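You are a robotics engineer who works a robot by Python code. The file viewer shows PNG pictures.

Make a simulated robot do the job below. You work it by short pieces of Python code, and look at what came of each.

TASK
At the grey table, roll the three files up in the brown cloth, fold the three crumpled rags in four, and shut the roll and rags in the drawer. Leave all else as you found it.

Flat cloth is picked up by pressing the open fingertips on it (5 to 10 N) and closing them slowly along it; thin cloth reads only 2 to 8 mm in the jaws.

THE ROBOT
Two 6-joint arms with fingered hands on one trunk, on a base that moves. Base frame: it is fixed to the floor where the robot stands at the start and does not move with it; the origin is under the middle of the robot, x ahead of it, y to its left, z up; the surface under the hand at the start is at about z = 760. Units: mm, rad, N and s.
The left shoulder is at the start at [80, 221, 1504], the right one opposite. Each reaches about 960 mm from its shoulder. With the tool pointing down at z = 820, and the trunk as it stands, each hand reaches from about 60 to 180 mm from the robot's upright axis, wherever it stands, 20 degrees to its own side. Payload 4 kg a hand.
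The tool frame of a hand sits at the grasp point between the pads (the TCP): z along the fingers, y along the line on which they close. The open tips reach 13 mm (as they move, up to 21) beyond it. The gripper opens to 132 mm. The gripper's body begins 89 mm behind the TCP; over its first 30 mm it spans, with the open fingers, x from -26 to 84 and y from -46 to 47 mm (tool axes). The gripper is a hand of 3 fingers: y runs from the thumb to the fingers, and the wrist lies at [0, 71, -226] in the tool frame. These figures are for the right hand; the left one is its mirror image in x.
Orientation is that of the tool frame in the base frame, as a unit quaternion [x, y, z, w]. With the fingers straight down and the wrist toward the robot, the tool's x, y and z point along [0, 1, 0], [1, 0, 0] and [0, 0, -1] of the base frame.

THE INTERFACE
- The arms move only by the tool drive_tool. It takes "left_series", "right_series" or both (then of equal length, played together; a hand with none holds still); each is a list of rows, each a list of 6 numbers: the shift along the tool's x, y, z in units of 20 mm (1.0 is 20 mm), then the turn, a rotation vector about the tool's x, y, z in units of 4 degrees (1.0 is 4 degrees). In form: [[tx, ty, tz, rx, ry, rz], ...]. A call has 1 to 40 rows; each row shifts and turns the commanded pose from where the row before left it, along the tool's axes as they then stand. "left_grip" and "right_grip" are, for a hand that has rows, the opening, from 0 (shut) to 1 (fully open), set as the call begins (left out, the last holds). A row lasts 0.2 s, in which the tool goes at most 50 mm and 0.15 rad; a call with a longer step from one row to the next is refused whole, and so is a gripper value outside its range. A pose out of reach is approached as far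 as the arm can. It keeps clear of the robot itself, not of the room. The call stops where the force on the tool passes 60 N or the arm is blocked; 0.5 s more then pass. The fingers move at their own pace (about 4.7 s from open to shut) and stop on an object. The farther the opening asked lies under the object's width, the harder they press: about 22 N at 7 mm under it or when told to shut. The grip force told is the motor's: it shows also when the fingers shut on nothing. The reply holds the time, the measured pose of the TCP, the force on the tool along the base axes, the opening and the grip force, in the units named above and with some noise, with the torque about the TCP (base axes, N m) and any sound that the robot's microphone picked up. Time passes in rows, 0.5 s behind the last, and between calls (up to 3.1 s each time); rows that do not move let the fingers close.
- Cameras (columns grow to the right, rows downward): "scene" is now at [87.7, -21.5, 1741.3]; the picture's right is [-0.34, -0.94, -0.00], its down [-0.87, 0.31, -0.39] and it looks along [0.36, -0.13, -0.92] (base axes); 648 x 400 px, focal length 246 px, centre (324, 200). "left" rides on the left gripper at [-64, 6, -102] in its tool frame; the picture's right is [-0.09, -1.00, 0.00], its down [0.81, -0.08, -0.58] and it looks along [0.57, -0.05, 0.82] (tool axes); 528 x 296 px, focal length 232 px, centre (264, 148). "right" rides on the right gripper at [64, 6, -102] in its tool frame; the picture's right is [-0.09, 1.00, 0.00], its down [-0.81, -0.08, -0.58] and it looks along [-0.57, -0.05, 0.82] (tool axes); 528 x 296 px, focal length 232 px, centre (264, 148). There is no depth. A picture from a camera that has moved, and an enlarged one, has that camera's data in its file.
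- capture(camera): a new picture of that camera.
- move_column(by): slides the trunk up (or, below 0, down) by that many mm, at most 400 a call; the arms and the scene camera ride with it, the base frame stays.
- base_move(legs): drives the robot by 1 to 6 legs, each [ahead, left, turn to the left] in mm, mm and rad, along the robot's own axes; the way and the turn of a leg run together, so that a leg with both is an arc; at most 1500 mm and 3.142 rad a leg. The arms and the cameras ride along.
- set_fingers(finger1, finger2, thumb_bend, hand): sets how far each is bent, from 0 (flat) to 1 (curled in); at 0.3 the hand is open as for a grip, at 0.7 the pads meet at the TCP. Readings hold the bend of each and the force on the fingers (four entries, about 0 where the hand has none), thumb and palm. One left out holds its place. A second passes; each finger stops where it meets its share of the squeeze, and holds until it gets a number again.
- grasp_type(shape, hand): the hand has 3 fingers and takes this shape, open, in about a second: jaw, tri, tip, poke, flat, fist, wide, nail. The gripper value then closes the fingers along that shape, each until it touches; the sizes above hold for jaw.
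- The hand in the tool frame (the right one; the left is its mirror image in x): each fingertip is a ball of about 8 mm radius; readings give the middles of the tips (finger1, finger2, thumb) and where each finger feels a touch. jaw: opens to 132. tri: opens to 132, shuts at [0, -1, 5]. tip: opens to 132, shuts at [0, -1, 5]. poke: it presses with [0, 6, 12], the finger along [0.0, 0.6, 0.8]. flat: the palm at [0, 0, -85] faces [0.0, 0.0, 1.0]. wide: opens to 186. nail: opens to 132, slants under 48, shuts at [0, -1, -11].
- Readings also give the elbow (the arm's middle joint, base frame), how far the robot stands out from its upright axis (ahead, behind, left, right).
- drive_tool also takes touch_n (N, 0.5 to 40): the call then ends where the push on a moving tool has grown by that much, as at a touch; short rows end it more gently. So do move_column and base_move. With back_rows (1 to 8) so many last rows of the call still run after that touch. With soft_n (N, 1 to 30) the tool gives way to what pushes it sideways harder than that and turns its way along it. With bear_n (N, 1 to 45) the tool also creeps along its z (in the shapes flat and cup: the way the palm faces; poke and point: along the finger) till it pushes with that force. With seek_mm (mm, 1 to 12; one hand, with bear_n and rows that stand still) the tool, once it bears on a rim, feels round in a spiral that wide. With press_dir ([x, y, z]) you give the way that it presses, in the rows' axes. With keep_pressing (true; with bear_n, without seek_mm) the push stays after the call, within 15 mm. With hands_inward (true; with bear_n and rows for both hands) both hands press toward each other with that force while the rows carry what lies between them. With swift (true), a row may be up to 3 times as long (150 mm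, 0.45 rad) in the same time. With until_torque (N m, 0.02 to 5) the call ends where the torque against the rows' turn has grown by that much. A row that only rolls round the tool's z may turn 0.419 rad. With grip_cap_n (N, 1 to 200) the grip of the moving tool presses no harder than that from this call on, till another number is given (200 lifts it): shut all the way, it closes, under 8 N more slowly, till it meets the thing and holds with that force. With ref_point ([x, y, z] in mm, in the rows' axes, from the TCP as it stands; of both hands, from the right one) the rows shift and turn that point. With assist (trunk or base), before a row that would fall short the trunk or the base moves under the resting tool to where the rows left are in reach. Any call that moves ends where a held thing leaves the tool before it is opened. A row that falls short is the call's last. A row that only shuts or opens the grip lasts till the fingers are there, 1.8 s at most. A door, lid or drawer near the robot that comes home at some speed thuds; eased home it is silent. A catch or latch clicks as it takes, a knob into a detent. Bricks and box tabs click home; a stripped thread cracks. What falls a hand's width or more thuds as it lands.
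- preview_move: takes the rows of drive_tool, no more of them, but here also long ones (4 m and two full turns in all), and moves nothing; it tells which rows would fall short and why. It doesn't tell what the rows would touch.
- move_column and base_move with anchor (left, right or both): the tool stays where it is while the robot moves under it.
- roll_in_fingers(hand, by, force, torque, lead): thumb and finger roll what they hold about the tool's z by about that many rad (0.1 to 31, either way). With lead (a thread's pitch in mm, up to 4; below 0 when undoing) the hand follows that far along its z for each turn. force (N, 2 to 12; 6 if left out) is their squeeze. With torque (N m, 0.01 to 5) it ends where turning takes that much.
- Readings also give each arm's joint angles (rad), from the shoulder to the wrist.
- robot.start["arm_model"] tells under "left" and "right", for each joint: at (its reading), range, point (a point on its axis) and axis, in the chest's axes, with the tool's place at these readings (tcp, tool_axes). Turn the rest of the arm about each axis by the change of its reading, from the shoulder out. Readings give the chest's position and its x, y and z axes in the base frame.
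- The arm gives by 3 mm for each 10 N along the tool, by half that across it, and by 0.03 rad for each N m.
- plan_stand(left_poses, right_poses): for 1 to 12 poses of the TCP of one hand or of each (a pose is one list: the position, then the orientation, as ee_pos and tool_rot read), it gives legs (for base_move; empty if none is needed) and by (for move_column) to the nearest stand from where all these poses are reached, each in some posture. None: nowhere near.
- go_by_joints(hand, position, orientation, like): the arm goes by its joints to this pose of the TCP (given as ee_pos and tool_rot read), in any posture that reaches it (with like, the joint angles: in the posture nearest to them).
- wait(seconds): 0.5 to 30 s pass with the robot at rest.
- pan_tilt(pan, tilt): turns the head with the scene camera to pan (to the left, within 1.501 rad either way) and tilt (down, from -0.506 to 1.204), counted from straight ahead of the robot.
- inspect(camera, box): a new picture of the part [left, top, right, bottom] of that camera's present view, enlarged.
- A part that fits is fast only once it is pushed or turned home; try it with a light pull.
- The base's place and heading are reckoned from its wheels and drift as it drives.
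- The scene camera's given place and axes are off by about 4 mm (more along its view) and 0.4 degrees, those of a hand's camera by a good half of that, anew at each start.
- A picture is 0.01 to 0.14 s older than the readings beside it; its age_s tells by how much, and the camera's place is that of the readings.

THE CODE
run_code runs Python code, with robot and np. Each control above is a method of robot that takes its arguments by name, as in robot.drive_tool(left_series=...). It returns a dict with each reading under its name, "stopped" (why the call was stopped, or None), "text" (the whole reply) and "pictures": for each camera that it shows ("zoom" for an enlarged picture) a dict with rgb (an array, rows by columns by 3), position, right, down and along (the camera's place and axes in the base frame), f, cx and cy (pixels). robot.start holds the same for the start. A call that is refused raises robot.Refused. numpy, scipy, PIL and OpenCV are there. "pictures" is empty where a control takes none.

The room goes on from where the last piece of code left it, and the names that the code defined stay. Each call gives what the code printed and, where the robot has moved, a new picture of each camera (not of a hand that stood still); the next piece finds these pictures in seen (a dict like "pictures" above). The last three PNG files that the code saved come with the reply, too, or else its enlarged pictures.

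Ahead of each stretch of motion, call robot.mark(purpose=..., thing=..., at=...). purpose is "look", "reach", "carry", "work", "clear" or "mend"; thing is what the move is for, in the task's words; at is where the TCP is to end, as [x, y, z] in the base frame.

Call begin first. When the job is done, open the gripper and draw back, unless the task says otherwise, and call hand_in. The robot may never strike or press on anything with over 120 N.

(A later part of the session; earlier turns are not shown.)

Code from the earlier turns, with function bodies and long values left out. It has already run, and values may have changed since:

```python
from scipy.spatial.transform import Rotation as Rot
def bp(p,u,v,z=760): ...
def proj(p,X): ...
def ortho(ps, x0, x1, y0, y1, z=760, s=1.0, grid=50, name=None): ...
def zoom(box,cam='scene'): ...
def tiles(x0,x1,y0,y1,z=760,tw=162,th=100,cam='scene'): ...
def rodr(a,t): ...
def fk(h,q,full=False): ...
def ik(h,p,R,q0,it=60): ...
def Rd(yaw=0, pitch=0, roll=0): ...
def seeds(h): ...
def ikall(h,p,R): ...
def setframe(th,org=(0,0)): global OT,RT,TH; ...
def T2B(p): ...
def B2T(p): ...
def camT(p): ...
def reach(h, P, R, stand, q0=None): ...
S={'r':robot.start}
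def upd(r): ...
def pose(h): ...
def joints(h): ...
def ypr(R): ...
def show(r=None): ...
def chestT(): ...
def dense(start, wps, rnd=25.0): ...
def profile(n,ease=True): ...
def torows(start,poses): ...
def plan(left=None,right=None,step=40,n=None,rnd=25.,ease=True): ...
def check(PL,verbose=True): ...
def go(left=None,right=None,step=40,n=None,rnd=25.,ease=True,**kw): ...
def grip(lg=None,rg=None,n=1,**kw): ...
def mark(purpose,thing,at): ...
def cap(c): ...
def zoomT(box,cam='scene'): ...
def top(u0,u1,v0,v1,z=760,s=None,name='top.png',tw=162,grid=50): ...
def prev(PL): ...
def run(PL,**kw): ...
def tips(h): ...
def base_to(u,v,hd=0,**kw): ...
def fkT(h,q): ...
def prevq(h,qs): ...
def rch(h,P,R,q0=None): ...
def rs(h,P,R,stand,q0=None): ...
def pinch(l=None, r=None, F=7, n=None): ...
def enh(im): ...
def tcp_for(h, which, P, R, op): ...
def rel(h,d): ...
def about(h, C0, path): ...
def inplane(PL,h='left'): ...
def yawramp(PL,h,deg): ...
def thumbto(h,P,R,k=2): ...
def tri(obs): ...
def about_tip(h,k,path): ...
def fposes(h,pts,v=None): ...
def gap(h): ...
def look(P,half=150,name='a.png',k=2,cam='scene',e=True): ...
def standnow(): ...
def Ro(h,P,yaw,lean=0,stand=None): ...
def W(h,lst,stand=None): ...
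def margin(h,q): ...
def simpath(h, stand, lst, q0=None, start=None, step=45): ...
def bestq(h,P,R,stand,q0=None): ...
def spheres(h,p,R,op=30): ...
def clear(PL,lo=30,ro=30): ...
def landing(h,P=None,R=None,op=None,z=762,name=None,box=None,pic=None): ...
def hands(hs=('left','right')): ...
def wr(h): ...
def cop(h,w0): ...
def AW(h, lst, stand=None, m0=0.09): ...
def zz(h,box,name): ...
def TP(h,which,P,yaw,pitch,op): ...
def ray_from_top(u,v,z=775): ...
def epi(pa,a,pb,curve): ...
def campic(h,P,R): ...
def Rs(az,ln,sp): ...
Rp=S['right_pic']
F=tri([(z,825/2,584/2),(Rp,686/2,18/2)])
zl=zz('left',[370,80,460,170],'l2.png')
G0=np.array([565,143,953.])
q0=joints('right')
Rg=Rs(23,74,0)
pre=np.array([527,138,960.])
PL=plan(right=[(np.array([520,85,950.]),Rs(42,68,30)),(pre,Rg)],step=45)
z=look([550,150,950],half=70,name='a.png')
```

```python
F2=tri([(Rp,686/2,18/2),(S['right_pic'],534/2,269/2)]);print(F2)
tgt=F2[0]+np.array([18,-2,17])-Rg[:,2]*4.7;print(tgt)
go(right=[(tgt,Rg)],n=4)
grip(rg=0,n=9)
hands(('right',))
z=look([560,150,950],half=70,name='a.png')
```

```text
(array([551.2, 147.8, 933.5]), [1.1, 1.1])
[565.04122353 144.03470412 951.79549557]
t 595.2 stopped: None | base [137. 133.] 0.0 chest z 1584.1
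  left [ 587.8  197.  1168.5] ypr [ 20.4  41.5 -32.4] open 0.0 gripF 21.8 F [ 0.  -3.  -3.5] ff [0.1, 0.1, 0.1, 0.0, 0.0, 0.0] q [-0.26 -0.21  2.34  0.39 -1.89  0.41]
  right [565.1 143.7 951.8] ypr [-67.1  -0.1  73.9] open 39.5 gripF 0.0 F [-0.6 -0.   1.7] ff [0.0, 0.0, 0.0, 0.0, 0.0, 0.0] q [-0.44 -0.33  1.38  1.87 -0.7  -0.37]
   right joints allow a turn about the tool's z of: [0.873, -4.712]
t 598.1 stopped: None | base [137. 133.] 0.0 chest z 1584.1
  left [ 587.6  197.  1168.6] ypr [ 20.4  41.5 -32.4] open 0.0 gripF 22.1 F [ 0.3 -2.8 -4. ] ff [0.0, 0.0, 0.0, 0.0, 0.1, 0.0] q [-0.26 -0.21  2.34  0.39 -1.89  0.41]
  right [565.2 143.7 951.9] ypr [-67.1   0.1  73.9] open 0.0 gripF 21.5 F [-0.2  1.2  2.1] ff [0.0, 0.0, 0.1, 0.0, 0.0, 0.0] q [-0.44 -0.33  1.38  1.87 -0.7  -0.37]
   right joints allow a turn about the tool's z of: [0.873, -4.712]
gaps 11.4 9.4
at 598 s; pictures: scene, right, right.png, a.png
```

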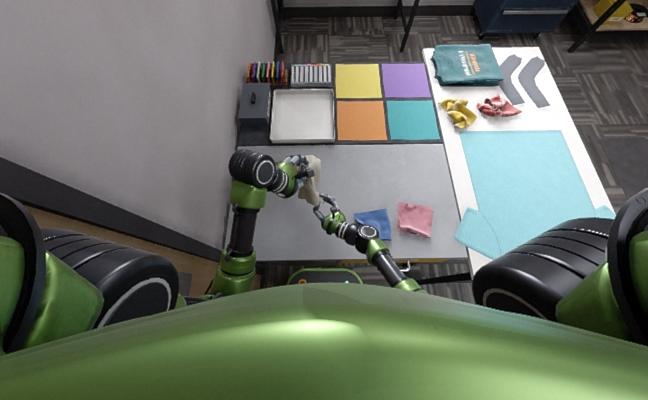

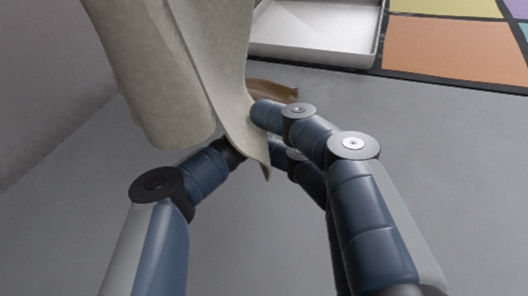

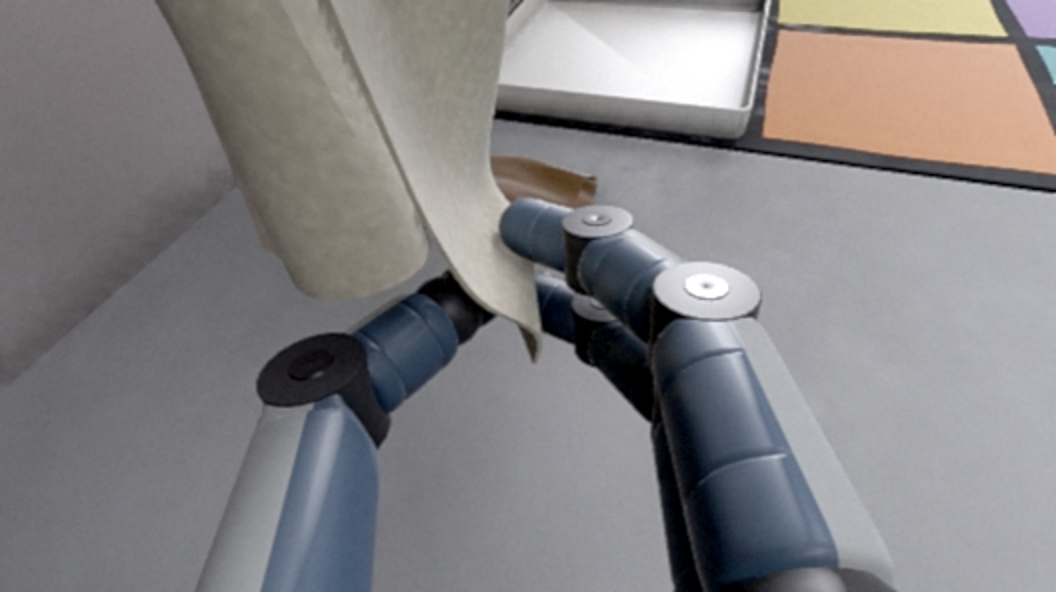

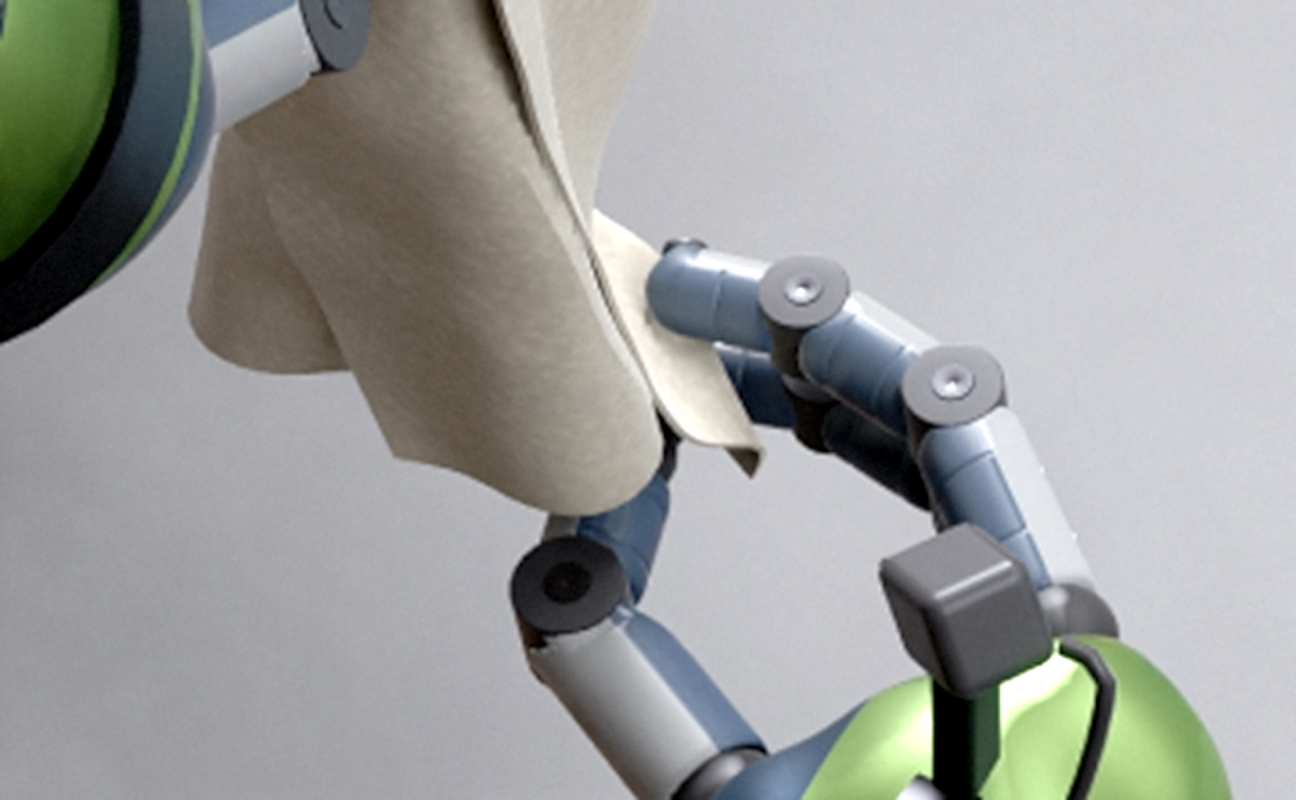

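```python
def arcplan(n,span0,span1,mid1,RL1,RR1):
    pl,RL0=pose('left');pr_,RR0=pose('right');m0=(pl+pr_)/2;d0=(pl-pr_)/np.linalg.norm(pl-pr_);d1=np.array([0,1.,0])
    ax=np.cross(d0,d1);an=np.arcsin(np.linalg.norm(ax)) if d0@d1>0 else np.pi-np.arcsin(np.linalg.norm(ax));ax/=np.linalg.norm(ax)
    out={'left':[],'right':[]}
    for t in profile(n,True):
        d=Rot.from_rotvec(ax*an*t).apply(d0);m=m0+(np.array(mid1)-m0)*t;s=span0+(span1-span0)*t-14*np.sin(np.pi*t)
        for h,sg,Ra,Rb in(('left',1,RL0,RL1),('right',-1,RR0,RR1)):
            out[h].append((m+sg*d*s/2,Rot.from_rotvec(Rot.from_matrix(Rb@Ra.T).as_rotvec()*t).as_matrix()@Ra))
    return out
RL1=AW('left',[(630,290,1075,8)])[0][1];RR1=AW('right',[(630,72,1075,-8)])[0][1]
s0=np.linalg.norm(pose('left')[0]-pose('right')[0]);print(s0)
PL=arcplan(14,s0,218,(630,181,1075),RL1,RR1)
print(prev(PL),clear(PL,0,0))
print([round(np.linalg.norm(Rot.from_matrix(a[1]@b[1].T).as_rotvec()),2) for a,b in zip(PL['right'][1:],PL['right'][:-1])])
```

```text
l (630, 290, 1075, 8) lean 40.0 m 0.1 | 
r (630, 72, 1075, -8) lean 38.0 m 0.1 | 
224.2855768880378
[] [129 128 128 128 128 129 124 114 106  98  91  85  81  79]
[np.float64(0.08), np.float64(0.1), np.float64(0.1), np.float64(0.1), np.float64(0.1), np.float64(0.1), np.float64(0.1), np.float64(0.1), np.float64(0.1), np.float64(0.1), np.float64(0.1), np.float64(0.08), np.float64(0.04)]
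at 598 s; pictures: scene
```

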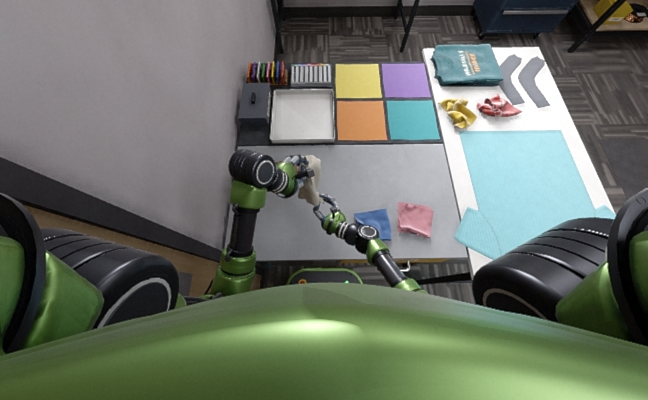

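```python
mark('work','beige rag',(630,72,1075))
run(PL)
hands()
z=look([630,180,950],half=200,name='a.png')
```

```text
t 601.7 stopped: None | base [137. 133.] 0.0 chest z 1584.1
  left [ 630.1  290.2 1075.2] ypr [ 12.7  38.1 -13.7] open 0.0 gripF 22.0 F [-0.5 -2.8 -3.1] ff [0.1, 0.0, 0.0, 0.0, 0.0, 0.0] q [-0.09 -0.13  2.06  0.2  -1.91  0.23]
  right [ 630.3   72.1 1074.4] ypr [-14.3  32.7  21.3] open 0.0 gripF 22.2 F [1.4 2.4 2. ] ff [0.0, 0.0, 0.1, 0.0, 0.0, 0.1] q [-0.27 -0.05  1.98  0.34 -1.9   0.41]
   left joints allow a turn about the tool's z of: [3.142, -2.618] | right joints allow a turn about the tool's z of: [2.443, -3.316]
gaps 11.4 9.4
at 603 s; pictures: scene, right, left, left.png, right.png, a.png
```

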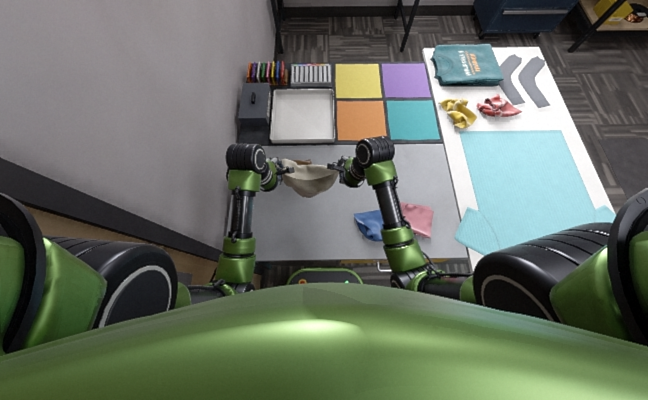

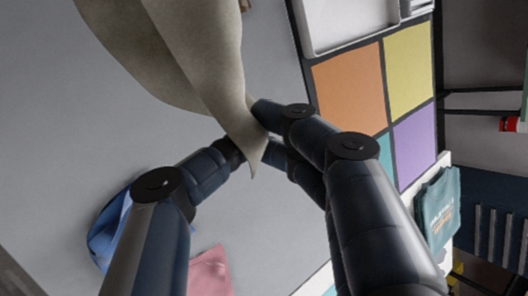

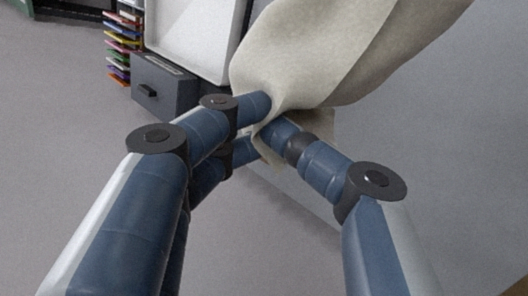

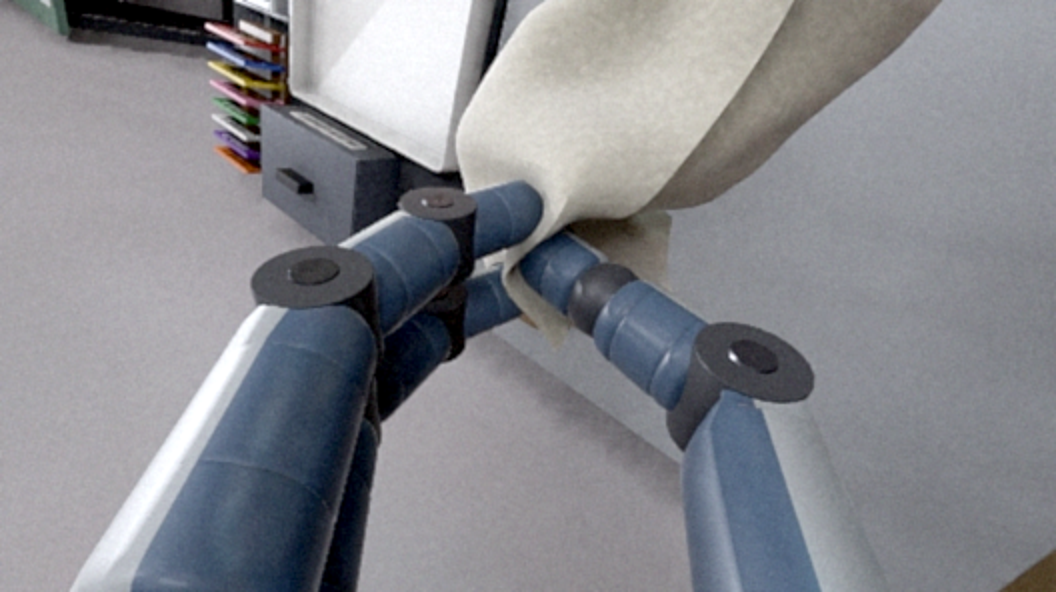

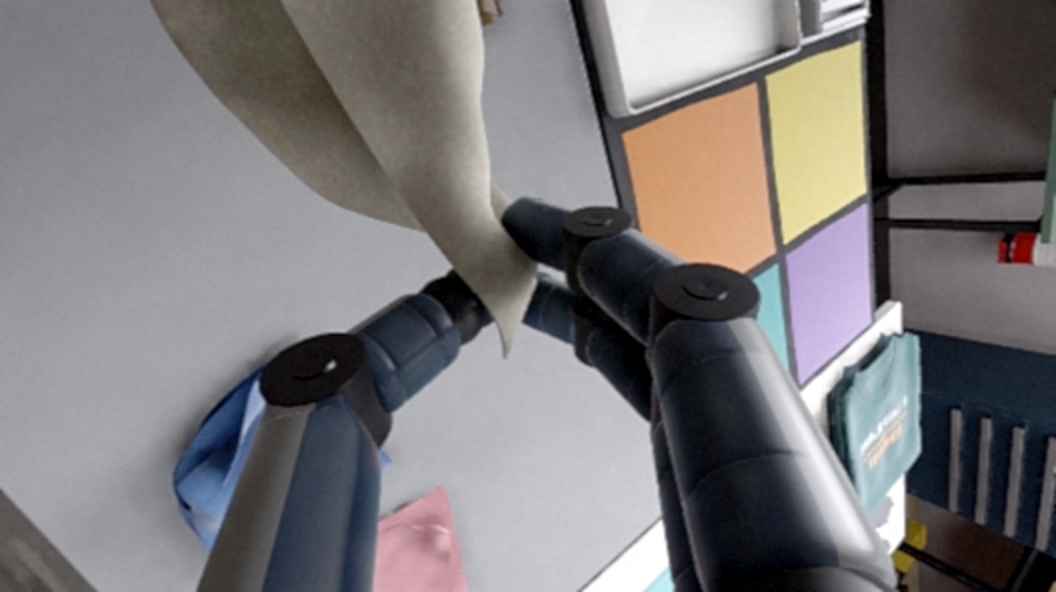

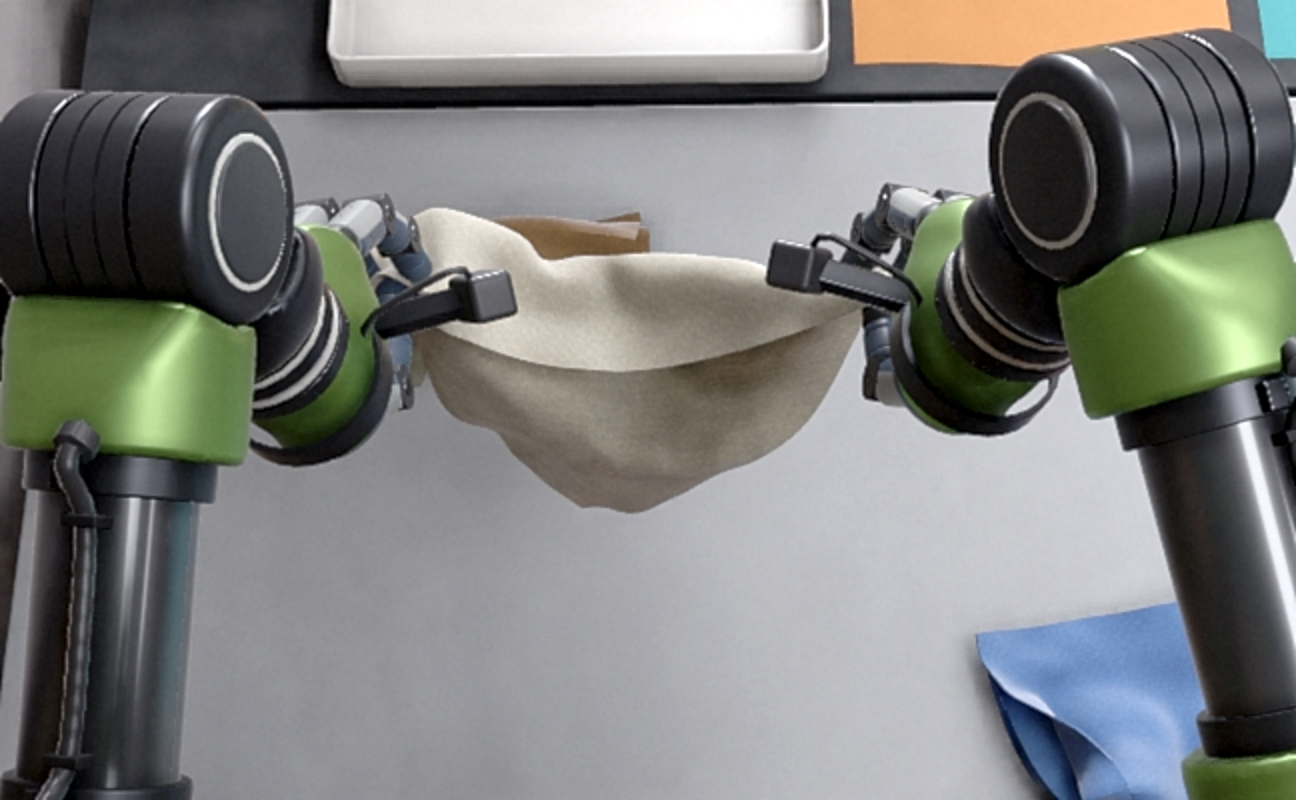

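```python
zl=zz('left',[215,50,375,185],'l2.png')
z=look([630,255,1020],half=85,name='a.png')
z2=look([620,170,960],half=120,name='b.png')
```

```text
at 603 s; pictures: l2.png, a.png, b.png
```

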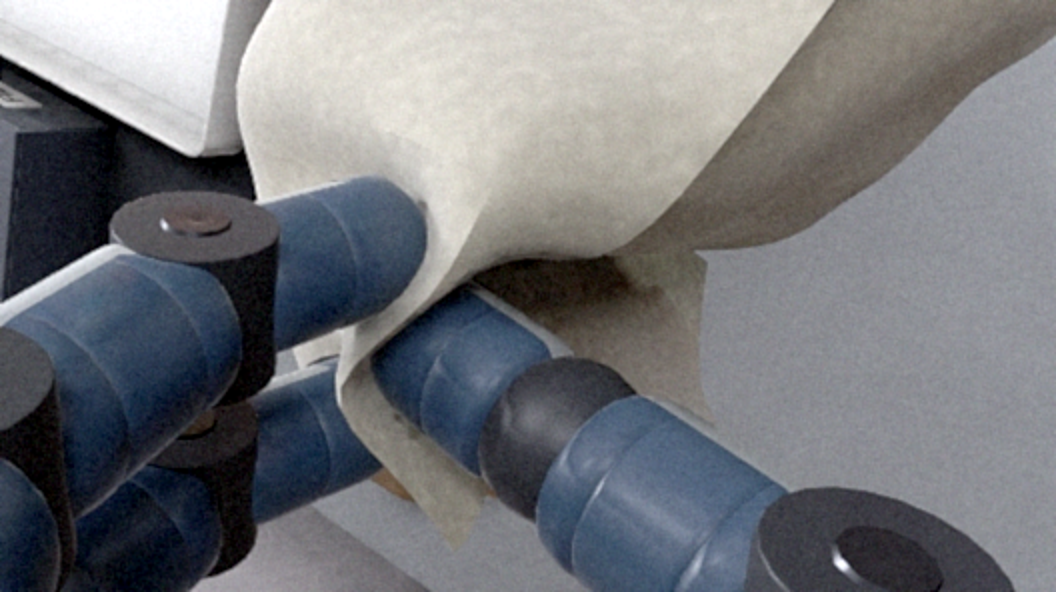

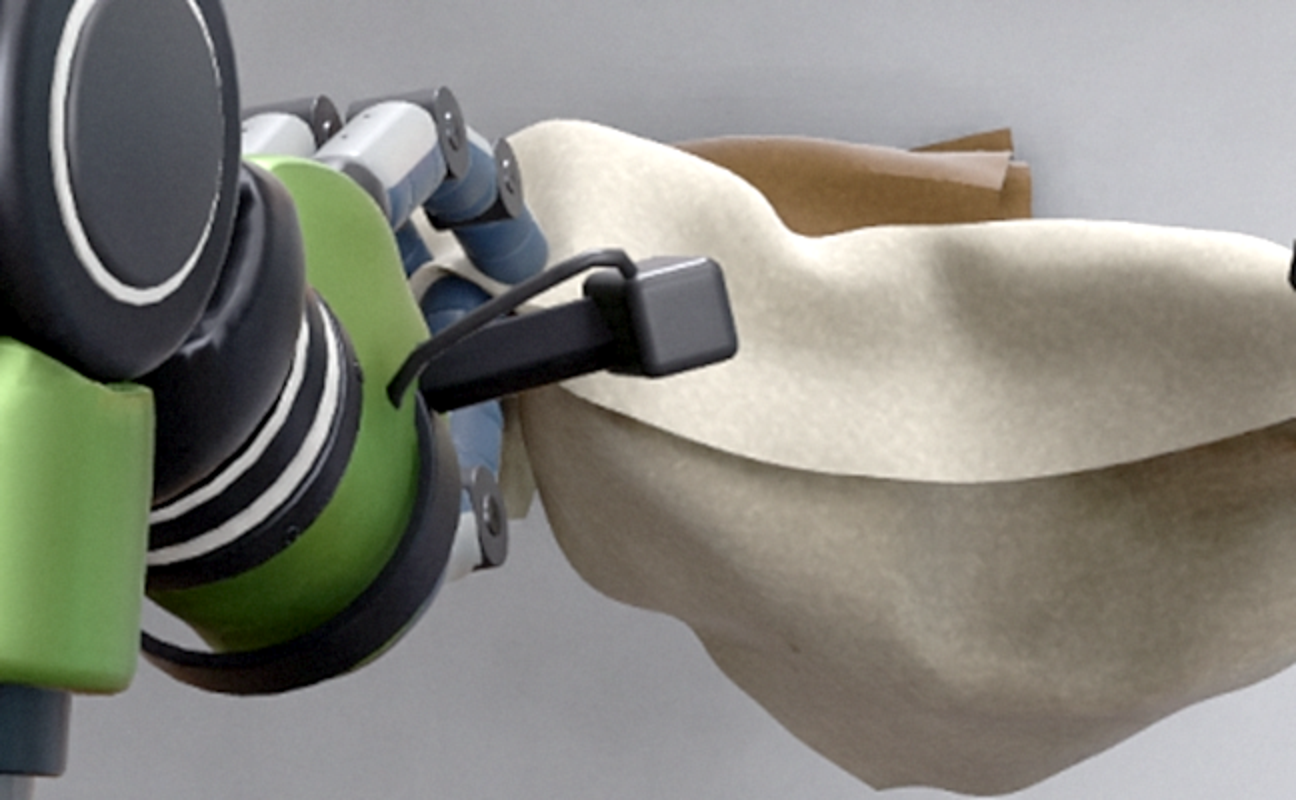

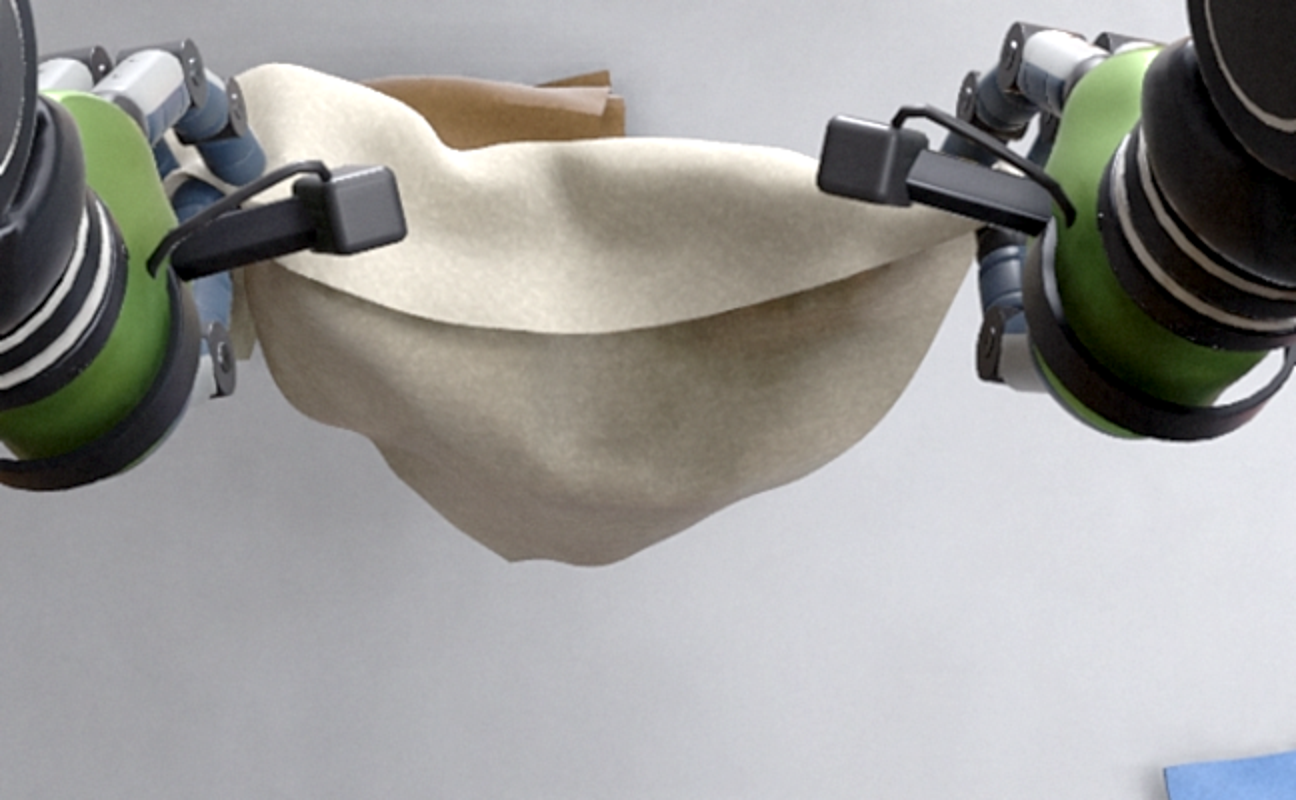

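```python
for a in ((706,258),(712,420)):
    for b in ((527,517),(508,520),(536,490)): print(a,b,tri([(zl,a[0]/2,a[1]/2),(z,b[0]/2,b[1]/2)]))
for h in (800,850,900,950): 
    X=bp(z2,510/2,561/2,h);print(h,np.round(X),np.round(proj(S['left_pic'],X)*2),np.round(proj(S['right_pic'],X)*2))
Rp=S['right_pic']
for a in ((160,20),(230,130),(320,195),(420,230)):
    print(a,epi(Rp,a,z2,[(510,561),(600,566),(660,540),(740,500),(810,472),(870,430),(920,360),(975,240)]))
```

```text
(706, 258) (527, 517) (array([635.2, 292.9, 958.4]), [1.2, 1.2])
(706, 258) (508, 520) (array([639.2, 297.6, 946.8]), [3.0, 3.0])
(706, 258) (536, 490) (array([625.6, 284.8, 991.9]), [1.5, 1.5])
(712, 420) (527, 517) (array([ 595. ,  280.7, 1052.8]), [5.4, 5.4])
(712, 420) (508, 520) (array([ 597.8,  285.3, 1043.6]), [4.2, 4.2])
(712, 420) (536, 490) (array([ 592.4,  275.4, 1068.5]), [4.2, 4.2])
800 [633. 228. 800.] [801. 102.] [243.  -0.]
850 [613. 224. 850.] [829.  97.] [208. -20.]
900 [593. 219. 900.] [871.  90.] [155. -48.]
950 [573. 214. 950.] [939.  78.] [ 69. -95.]
(160, 20) (array([581.8, 185. , 928.4]), [0.0, 0.0])
(230, 130) (array([584.7, 133.8, 981. ]), [0.1, 0.1])
(320, 195) (array([600.8, 104.6, 995.1]), [0.0, 0.0])
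(420, 230) (array([ 617.7,   86.7, 1038.1]), [0.0, 0.0])
at 603 s; pictures: none, as the robot has not moved
```

```python
def RsL(az,ln,sp):
    M=np.diag([1,-1,1.]);return M@Rs(-az,ln,sp)@np.diag([-1,1,1.])
p,R=pose('left');p2,R2=pose('right')
mark('mend','beige rag',(500,215,1000))
grip(lg=36,n=5)
Lw=[(p-R[:,2]*35+[0,12,0],R),(np.array([535,270,1040.]),RsL(-18,55,55)),(np.array([490,205,985.]),RsL(-24,70,10))]
Rw=AW('right',[(615,72,1120,-8,30),(600,72,1170,-8,30)])
PL=plan(left=Lw,right=Rw,step=40);print(len(PL['left']),prev(PL),clear(PL,36,0))
for (P,R) in PL['left'][::3]:
    q,ok=reach('left',P,R,standnow(),joints('left'));print(ok,np.round(q,2))
print(np.round(B2T(S['r']['left_elbow'])))
z=look([620,110,950],half=160,name='a.png')
```

```text
t 605.0 stopped: None | base [137. 133.] 0.0 chest z 1584.1
  left [ 629.8  290.  1075.2] ypr [ 12.7  38.1 -13.5] open 35.7 gripF 0.0 F [ 0.1 -2.2 -2.9] ff [0.0, 0.1, 0.1, 0.0, 0.0, 0.0] q [-0.09 -0.13  2.06  0.2  -1.91  0.23]
  right [ 630.4   72.3 1074.6] ypr [-14.3  32.7  21.3] open 0.0 gripF 21.7 F [1.2 2.6 2.3] ff [0.0, 0.0, 0.0, 0.0, 0.0, 0.0] q [-0.27 -0.05  1.98  0.34 -1.9   0.41]
   left joints allow a turn about the tool's z of: [3.142, -2.618]
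r (615, 72, 1120, -8) lean 44.0 m 0.1 | r (600, 72, 1170, -8) lean 50.0 m 0.01 | 
13 [] [ 86  95 102 115 132 141 148 156 164 169 176 182 186]
True [-0.08 -0.14  2.1   0.2  -1.94  0.23]
True [-0.02 -0.42  2.18  0.38 -1.61  0.16]
True [ 0.04 -0.57  2.06  0.68 -1.3   0.05]
True [ 0.05 -0.6   1.89  1.05 -1.15 -0.07]
True [-0.02 -0.6   1.73  1.37 -1.04 -0.2 ]
[ 207.  355. 1207.]
at 605 s; pictures: scene, left, a.png
```

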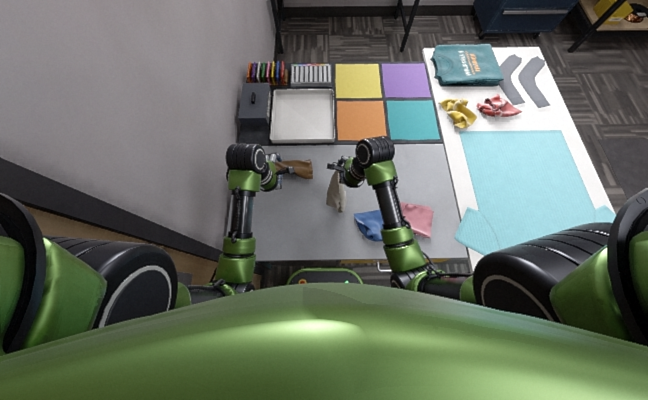

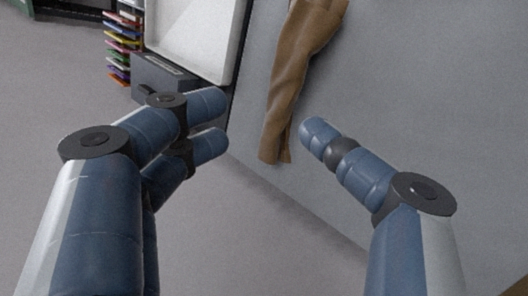

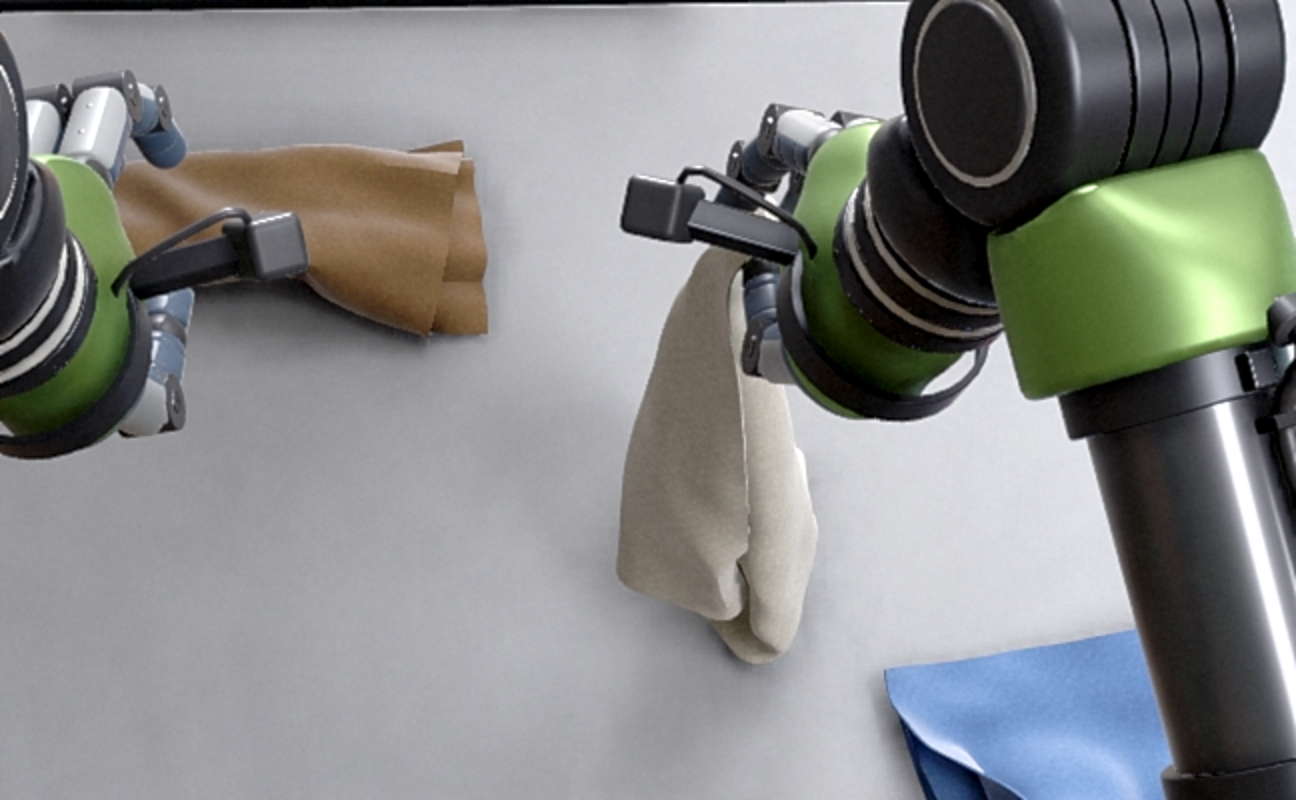

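```python
run(PL)
hands()
z=look([600,90,930],half=130,name='a.png')
print(np.round(B2T(S['r']['left_elbow'])))
```

```text
t 611.2 stopped: None | base [137. 133.] 0.0 chest z 1584.1
  left [489.7 204.9 984.7] ypr [ 62.5   9.2 -69.8] open 35.7 gripF 0.1 F [ 1.2 -1.1 -2.6] ff [0.0, 0.0, 0.0, 0.0, 0.0, 0.0] q [-0.01 -0.6   1.73  1.38 -1.06 -0.21]
  right [ 599.5   72.2 1170.3] ypr [-19.7  41.3  30.9] open 0.0 gripF 22.0 F [1.4 2.5 2.2] ff [0.0, 0.0, 0.0, 0.1, 0.0, 0.0] q [-0.27 -0.17  2.31  0.38 -1.92  0.43]
   left joints allow a turn about the tool's z of: [4.538, -1.396] | right joints allow a turn about the tool's z of: [2.269, -3.491]
gaps 53.2 7.7
[  35.  356. 1254.]
at 612 s; pictures: scene, right, left, left.png, right.png, a.png
```

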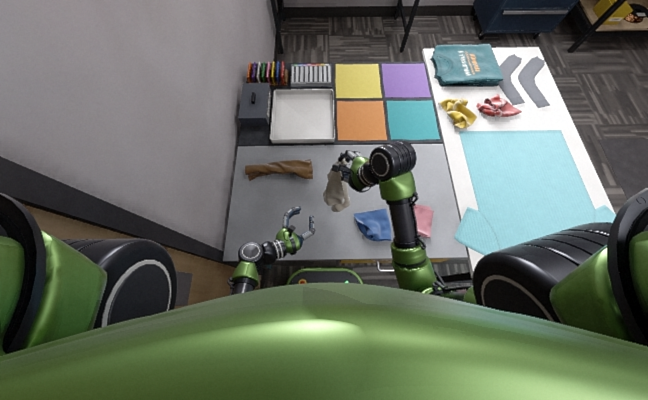

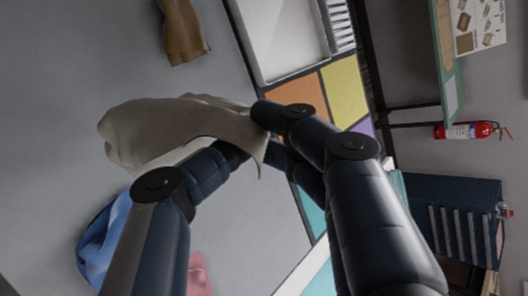

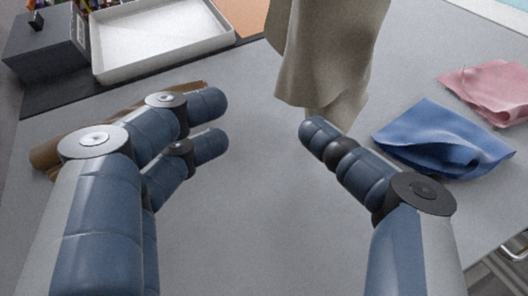

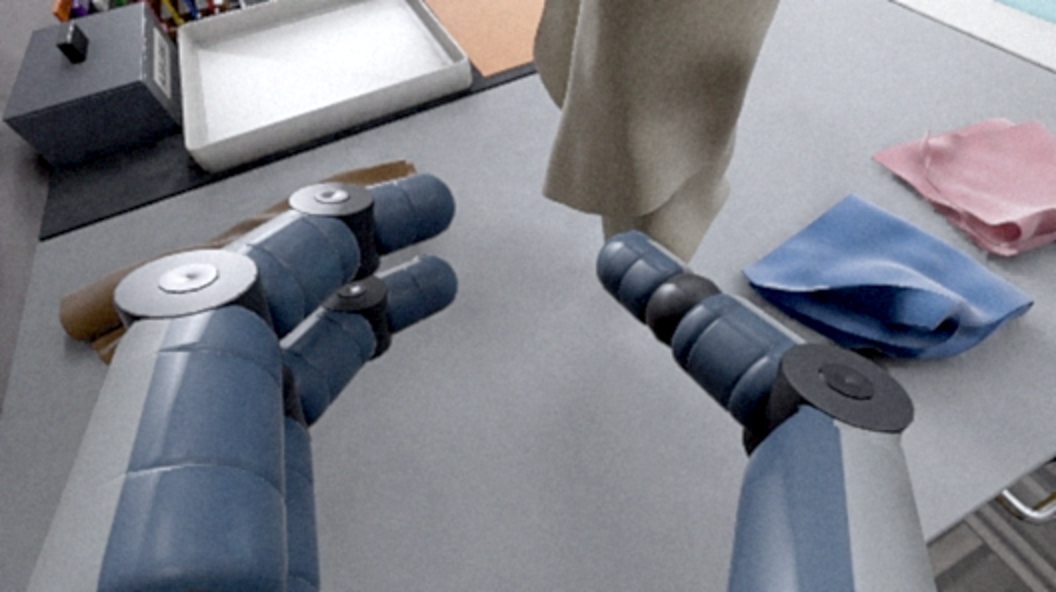

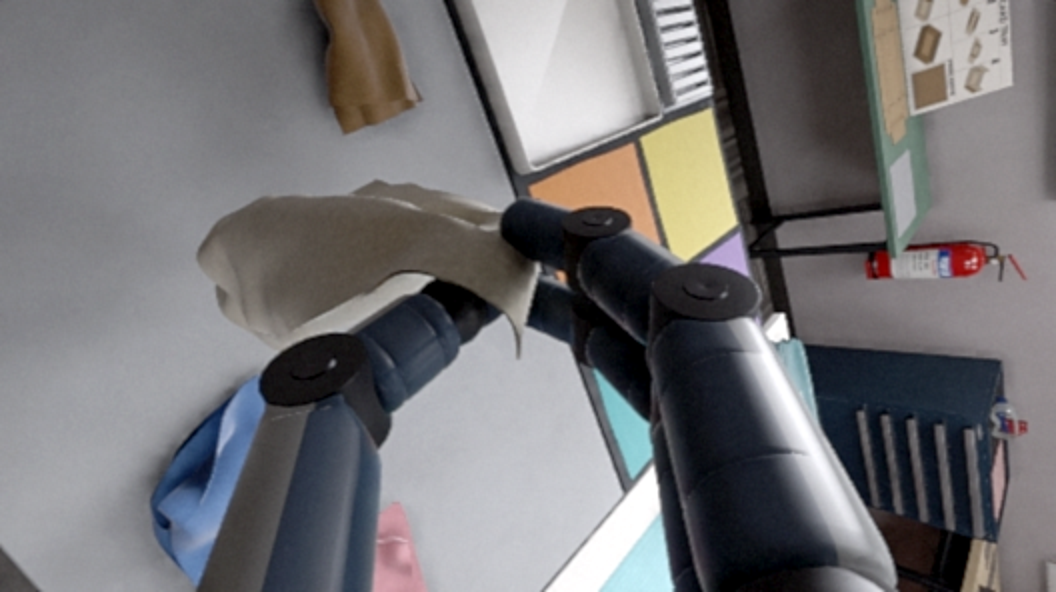

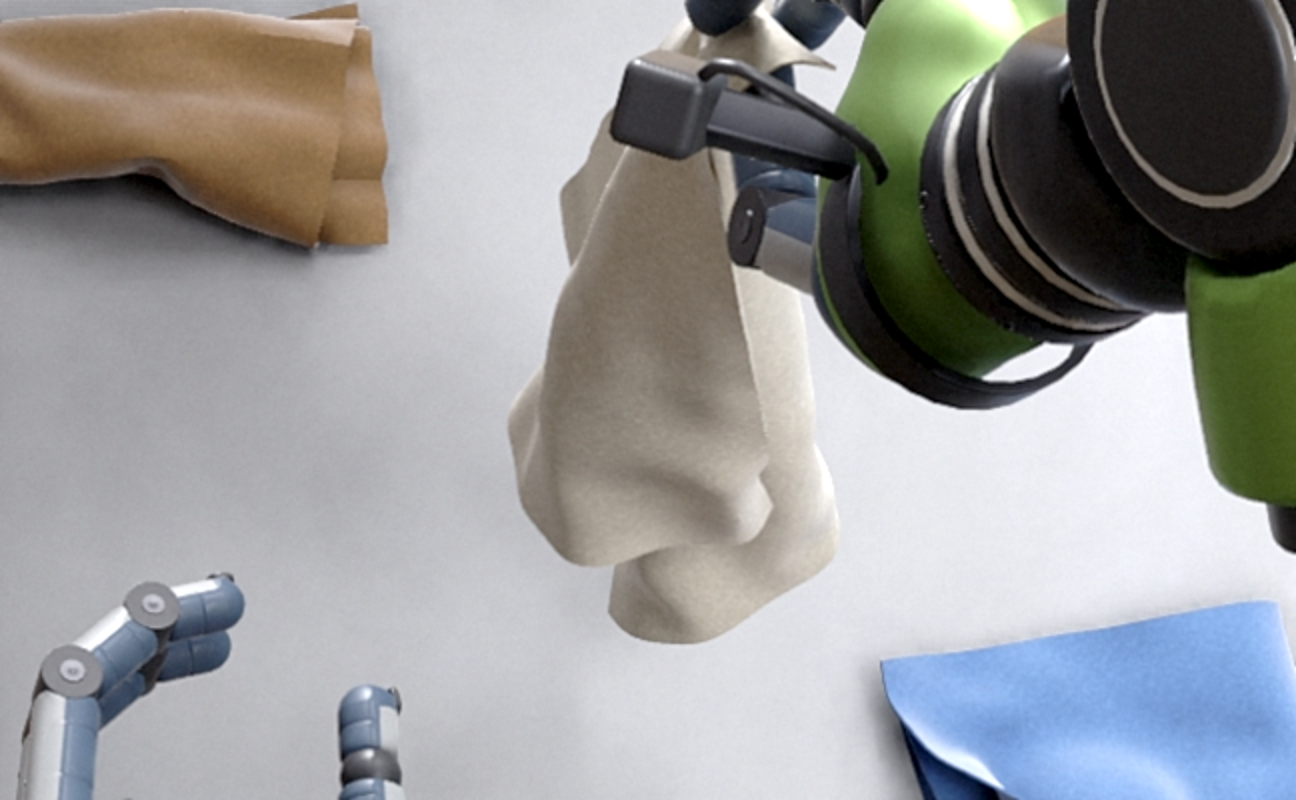

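```python
zl=zz('left',[235,0,435,140],'l2.png')
z=look([570,90,920],half=65,name='a.png')
zr=zz('right',[80,70,260,200],'r2.png')
```

```text
at 612 s; pictures: l2.png, a.png, r2.png
```

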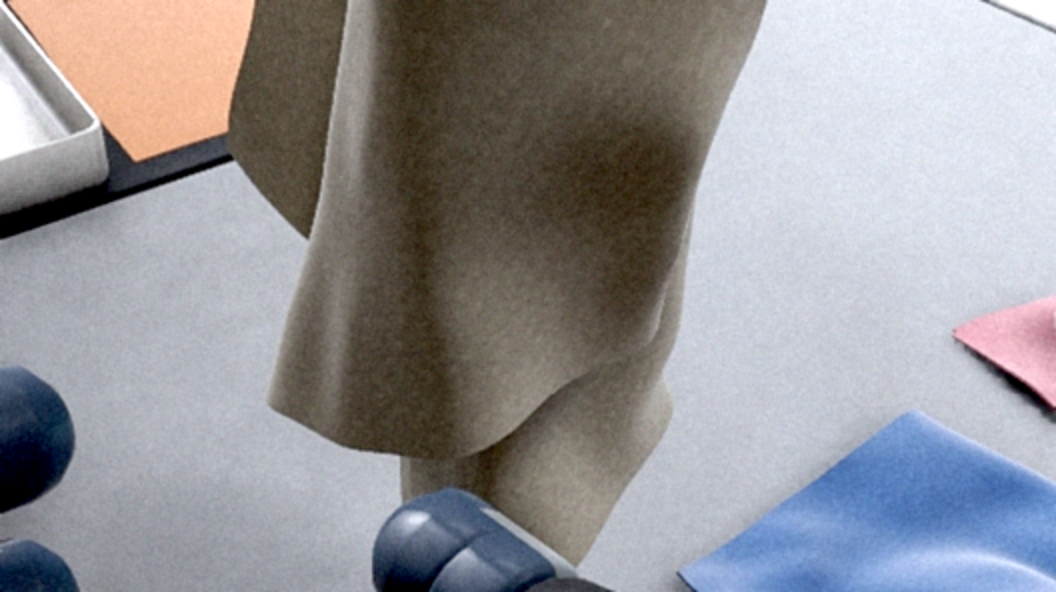

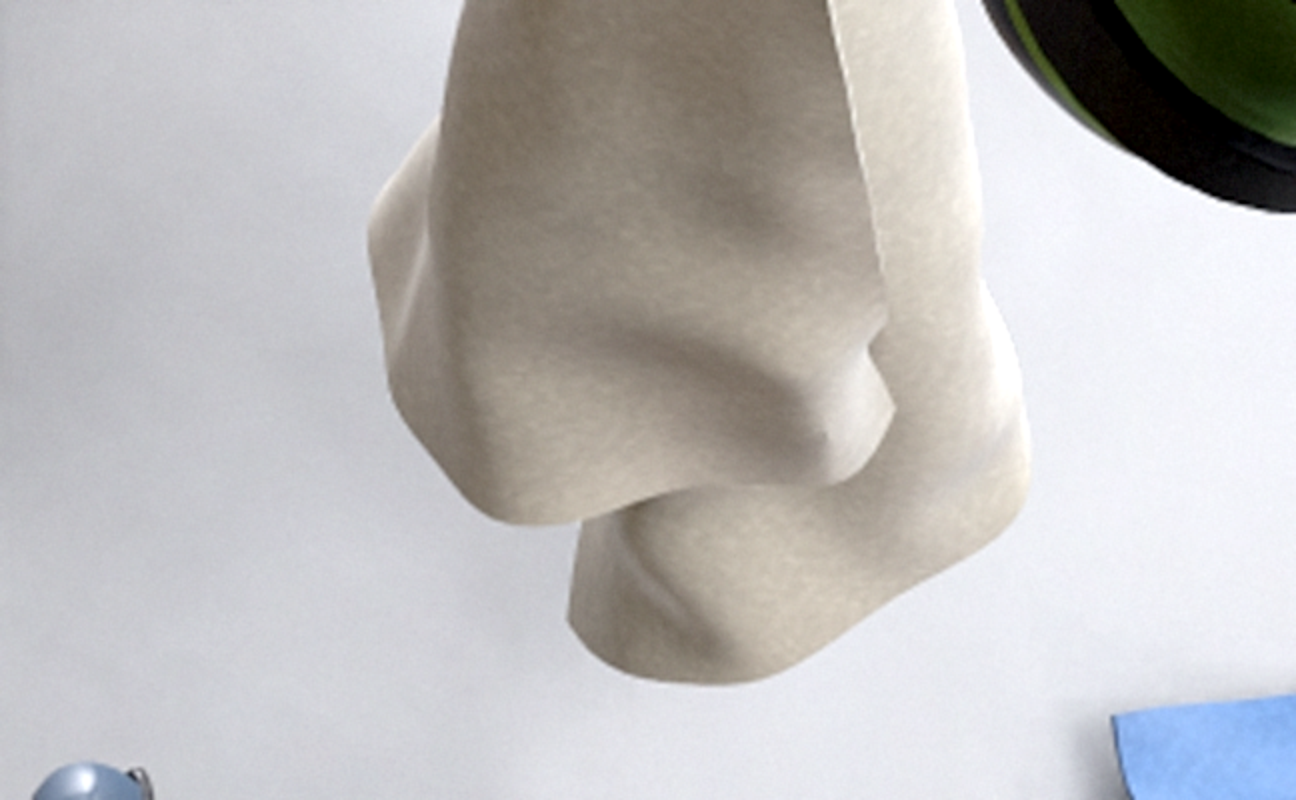

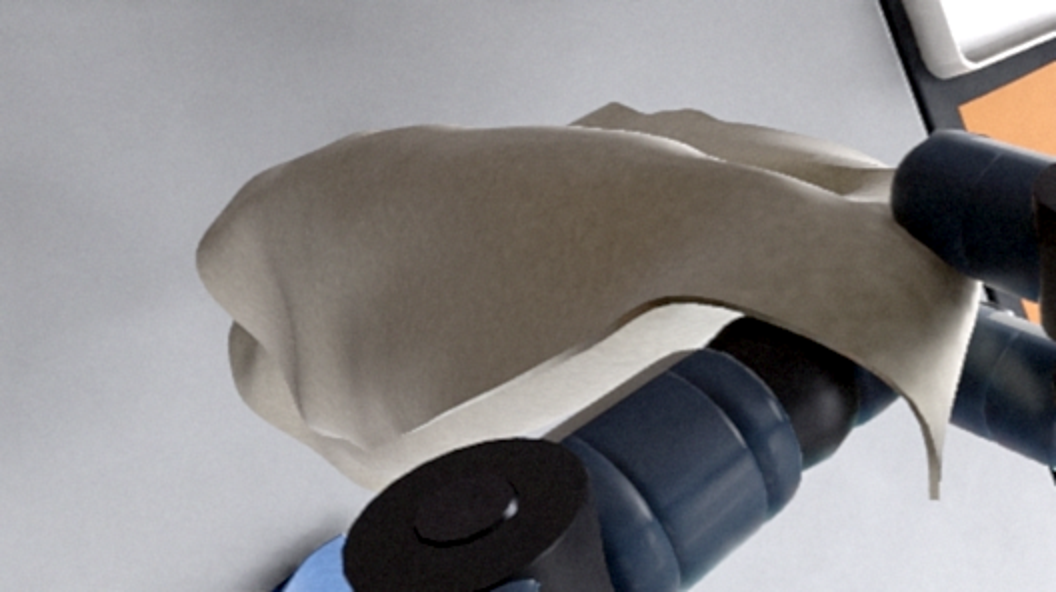

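```python
zw=look([610,100,960],half=110,name='b.png')
print('far flap',tri([(zl,230/2,152/2),(zr,612/2,102/2)]));X=tri([(zl,230/2,152/2),(zr,612/2,102/2)])[0];print(np.round(proj(zw,X)*2))
for a in ((268,404),(350,448),(470,454),(550,395),(600,365),(650,340),(665,300),(690,215)):
    print(a,epi(zl,a,z,[(368,230),(390,400),(440,460),(500,520),(560,523),(680,490),(770,486),(830,486),(875,450),(895,408),(868,350),(885,320),(860,170),(828,0)]))
for a in ((402,470),(670,410),(580,562)):
    print(a,epi(zl,a,z,[(582,523),(568,620),(620,670),(720,686),(780,675),(900,590),(1010,525),(1030,470),(1015,350),(980,280)]))
print('far flap 2',epi(zl,(306,238),zw,[(0,0),(1,1)]) if False else '')
```

```text
far flap (array([679.6, 117.3, 921.7]), [0.5, 0.5])
[584. 245.]
(268, 404) (array([618.9, 137.7, 879.5]), [0.3, 0.3])
(350, 448) (array([580.9, 132.3, 891.6]), [0.0, 0.0])
(470, 454) (array([559. , 110.2, 897.4]), [0.0, 0.0])
(550, 395) (array([562.7,  84.3, 902.4]), [0.0, 0.0])
(600, 365) (array([561.4,  71.3, 907.5]), [0.0, 0.0])
(650, 340) (array([557.8,  62.2, 914.9]), [1.0, 1.0])
(665, 300) (array([552.9,  66.3, 930.7]), [0.0, 0.0])
(690, 215) (array([539.8,  83.7, 965.1]), [0.0, 0.0])
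(402, 470) (array([577.6, 106.6, 867.2]), [9.3, 9.3])
(670, 410) (array([519.6,  94.9, 936.6]), [0.0, 0.0])
(580, 562) (array([552.4,  65.6, 834.7]), [0.8, 0.8])
far flap 2
at 612 s; pictures: b.png
```

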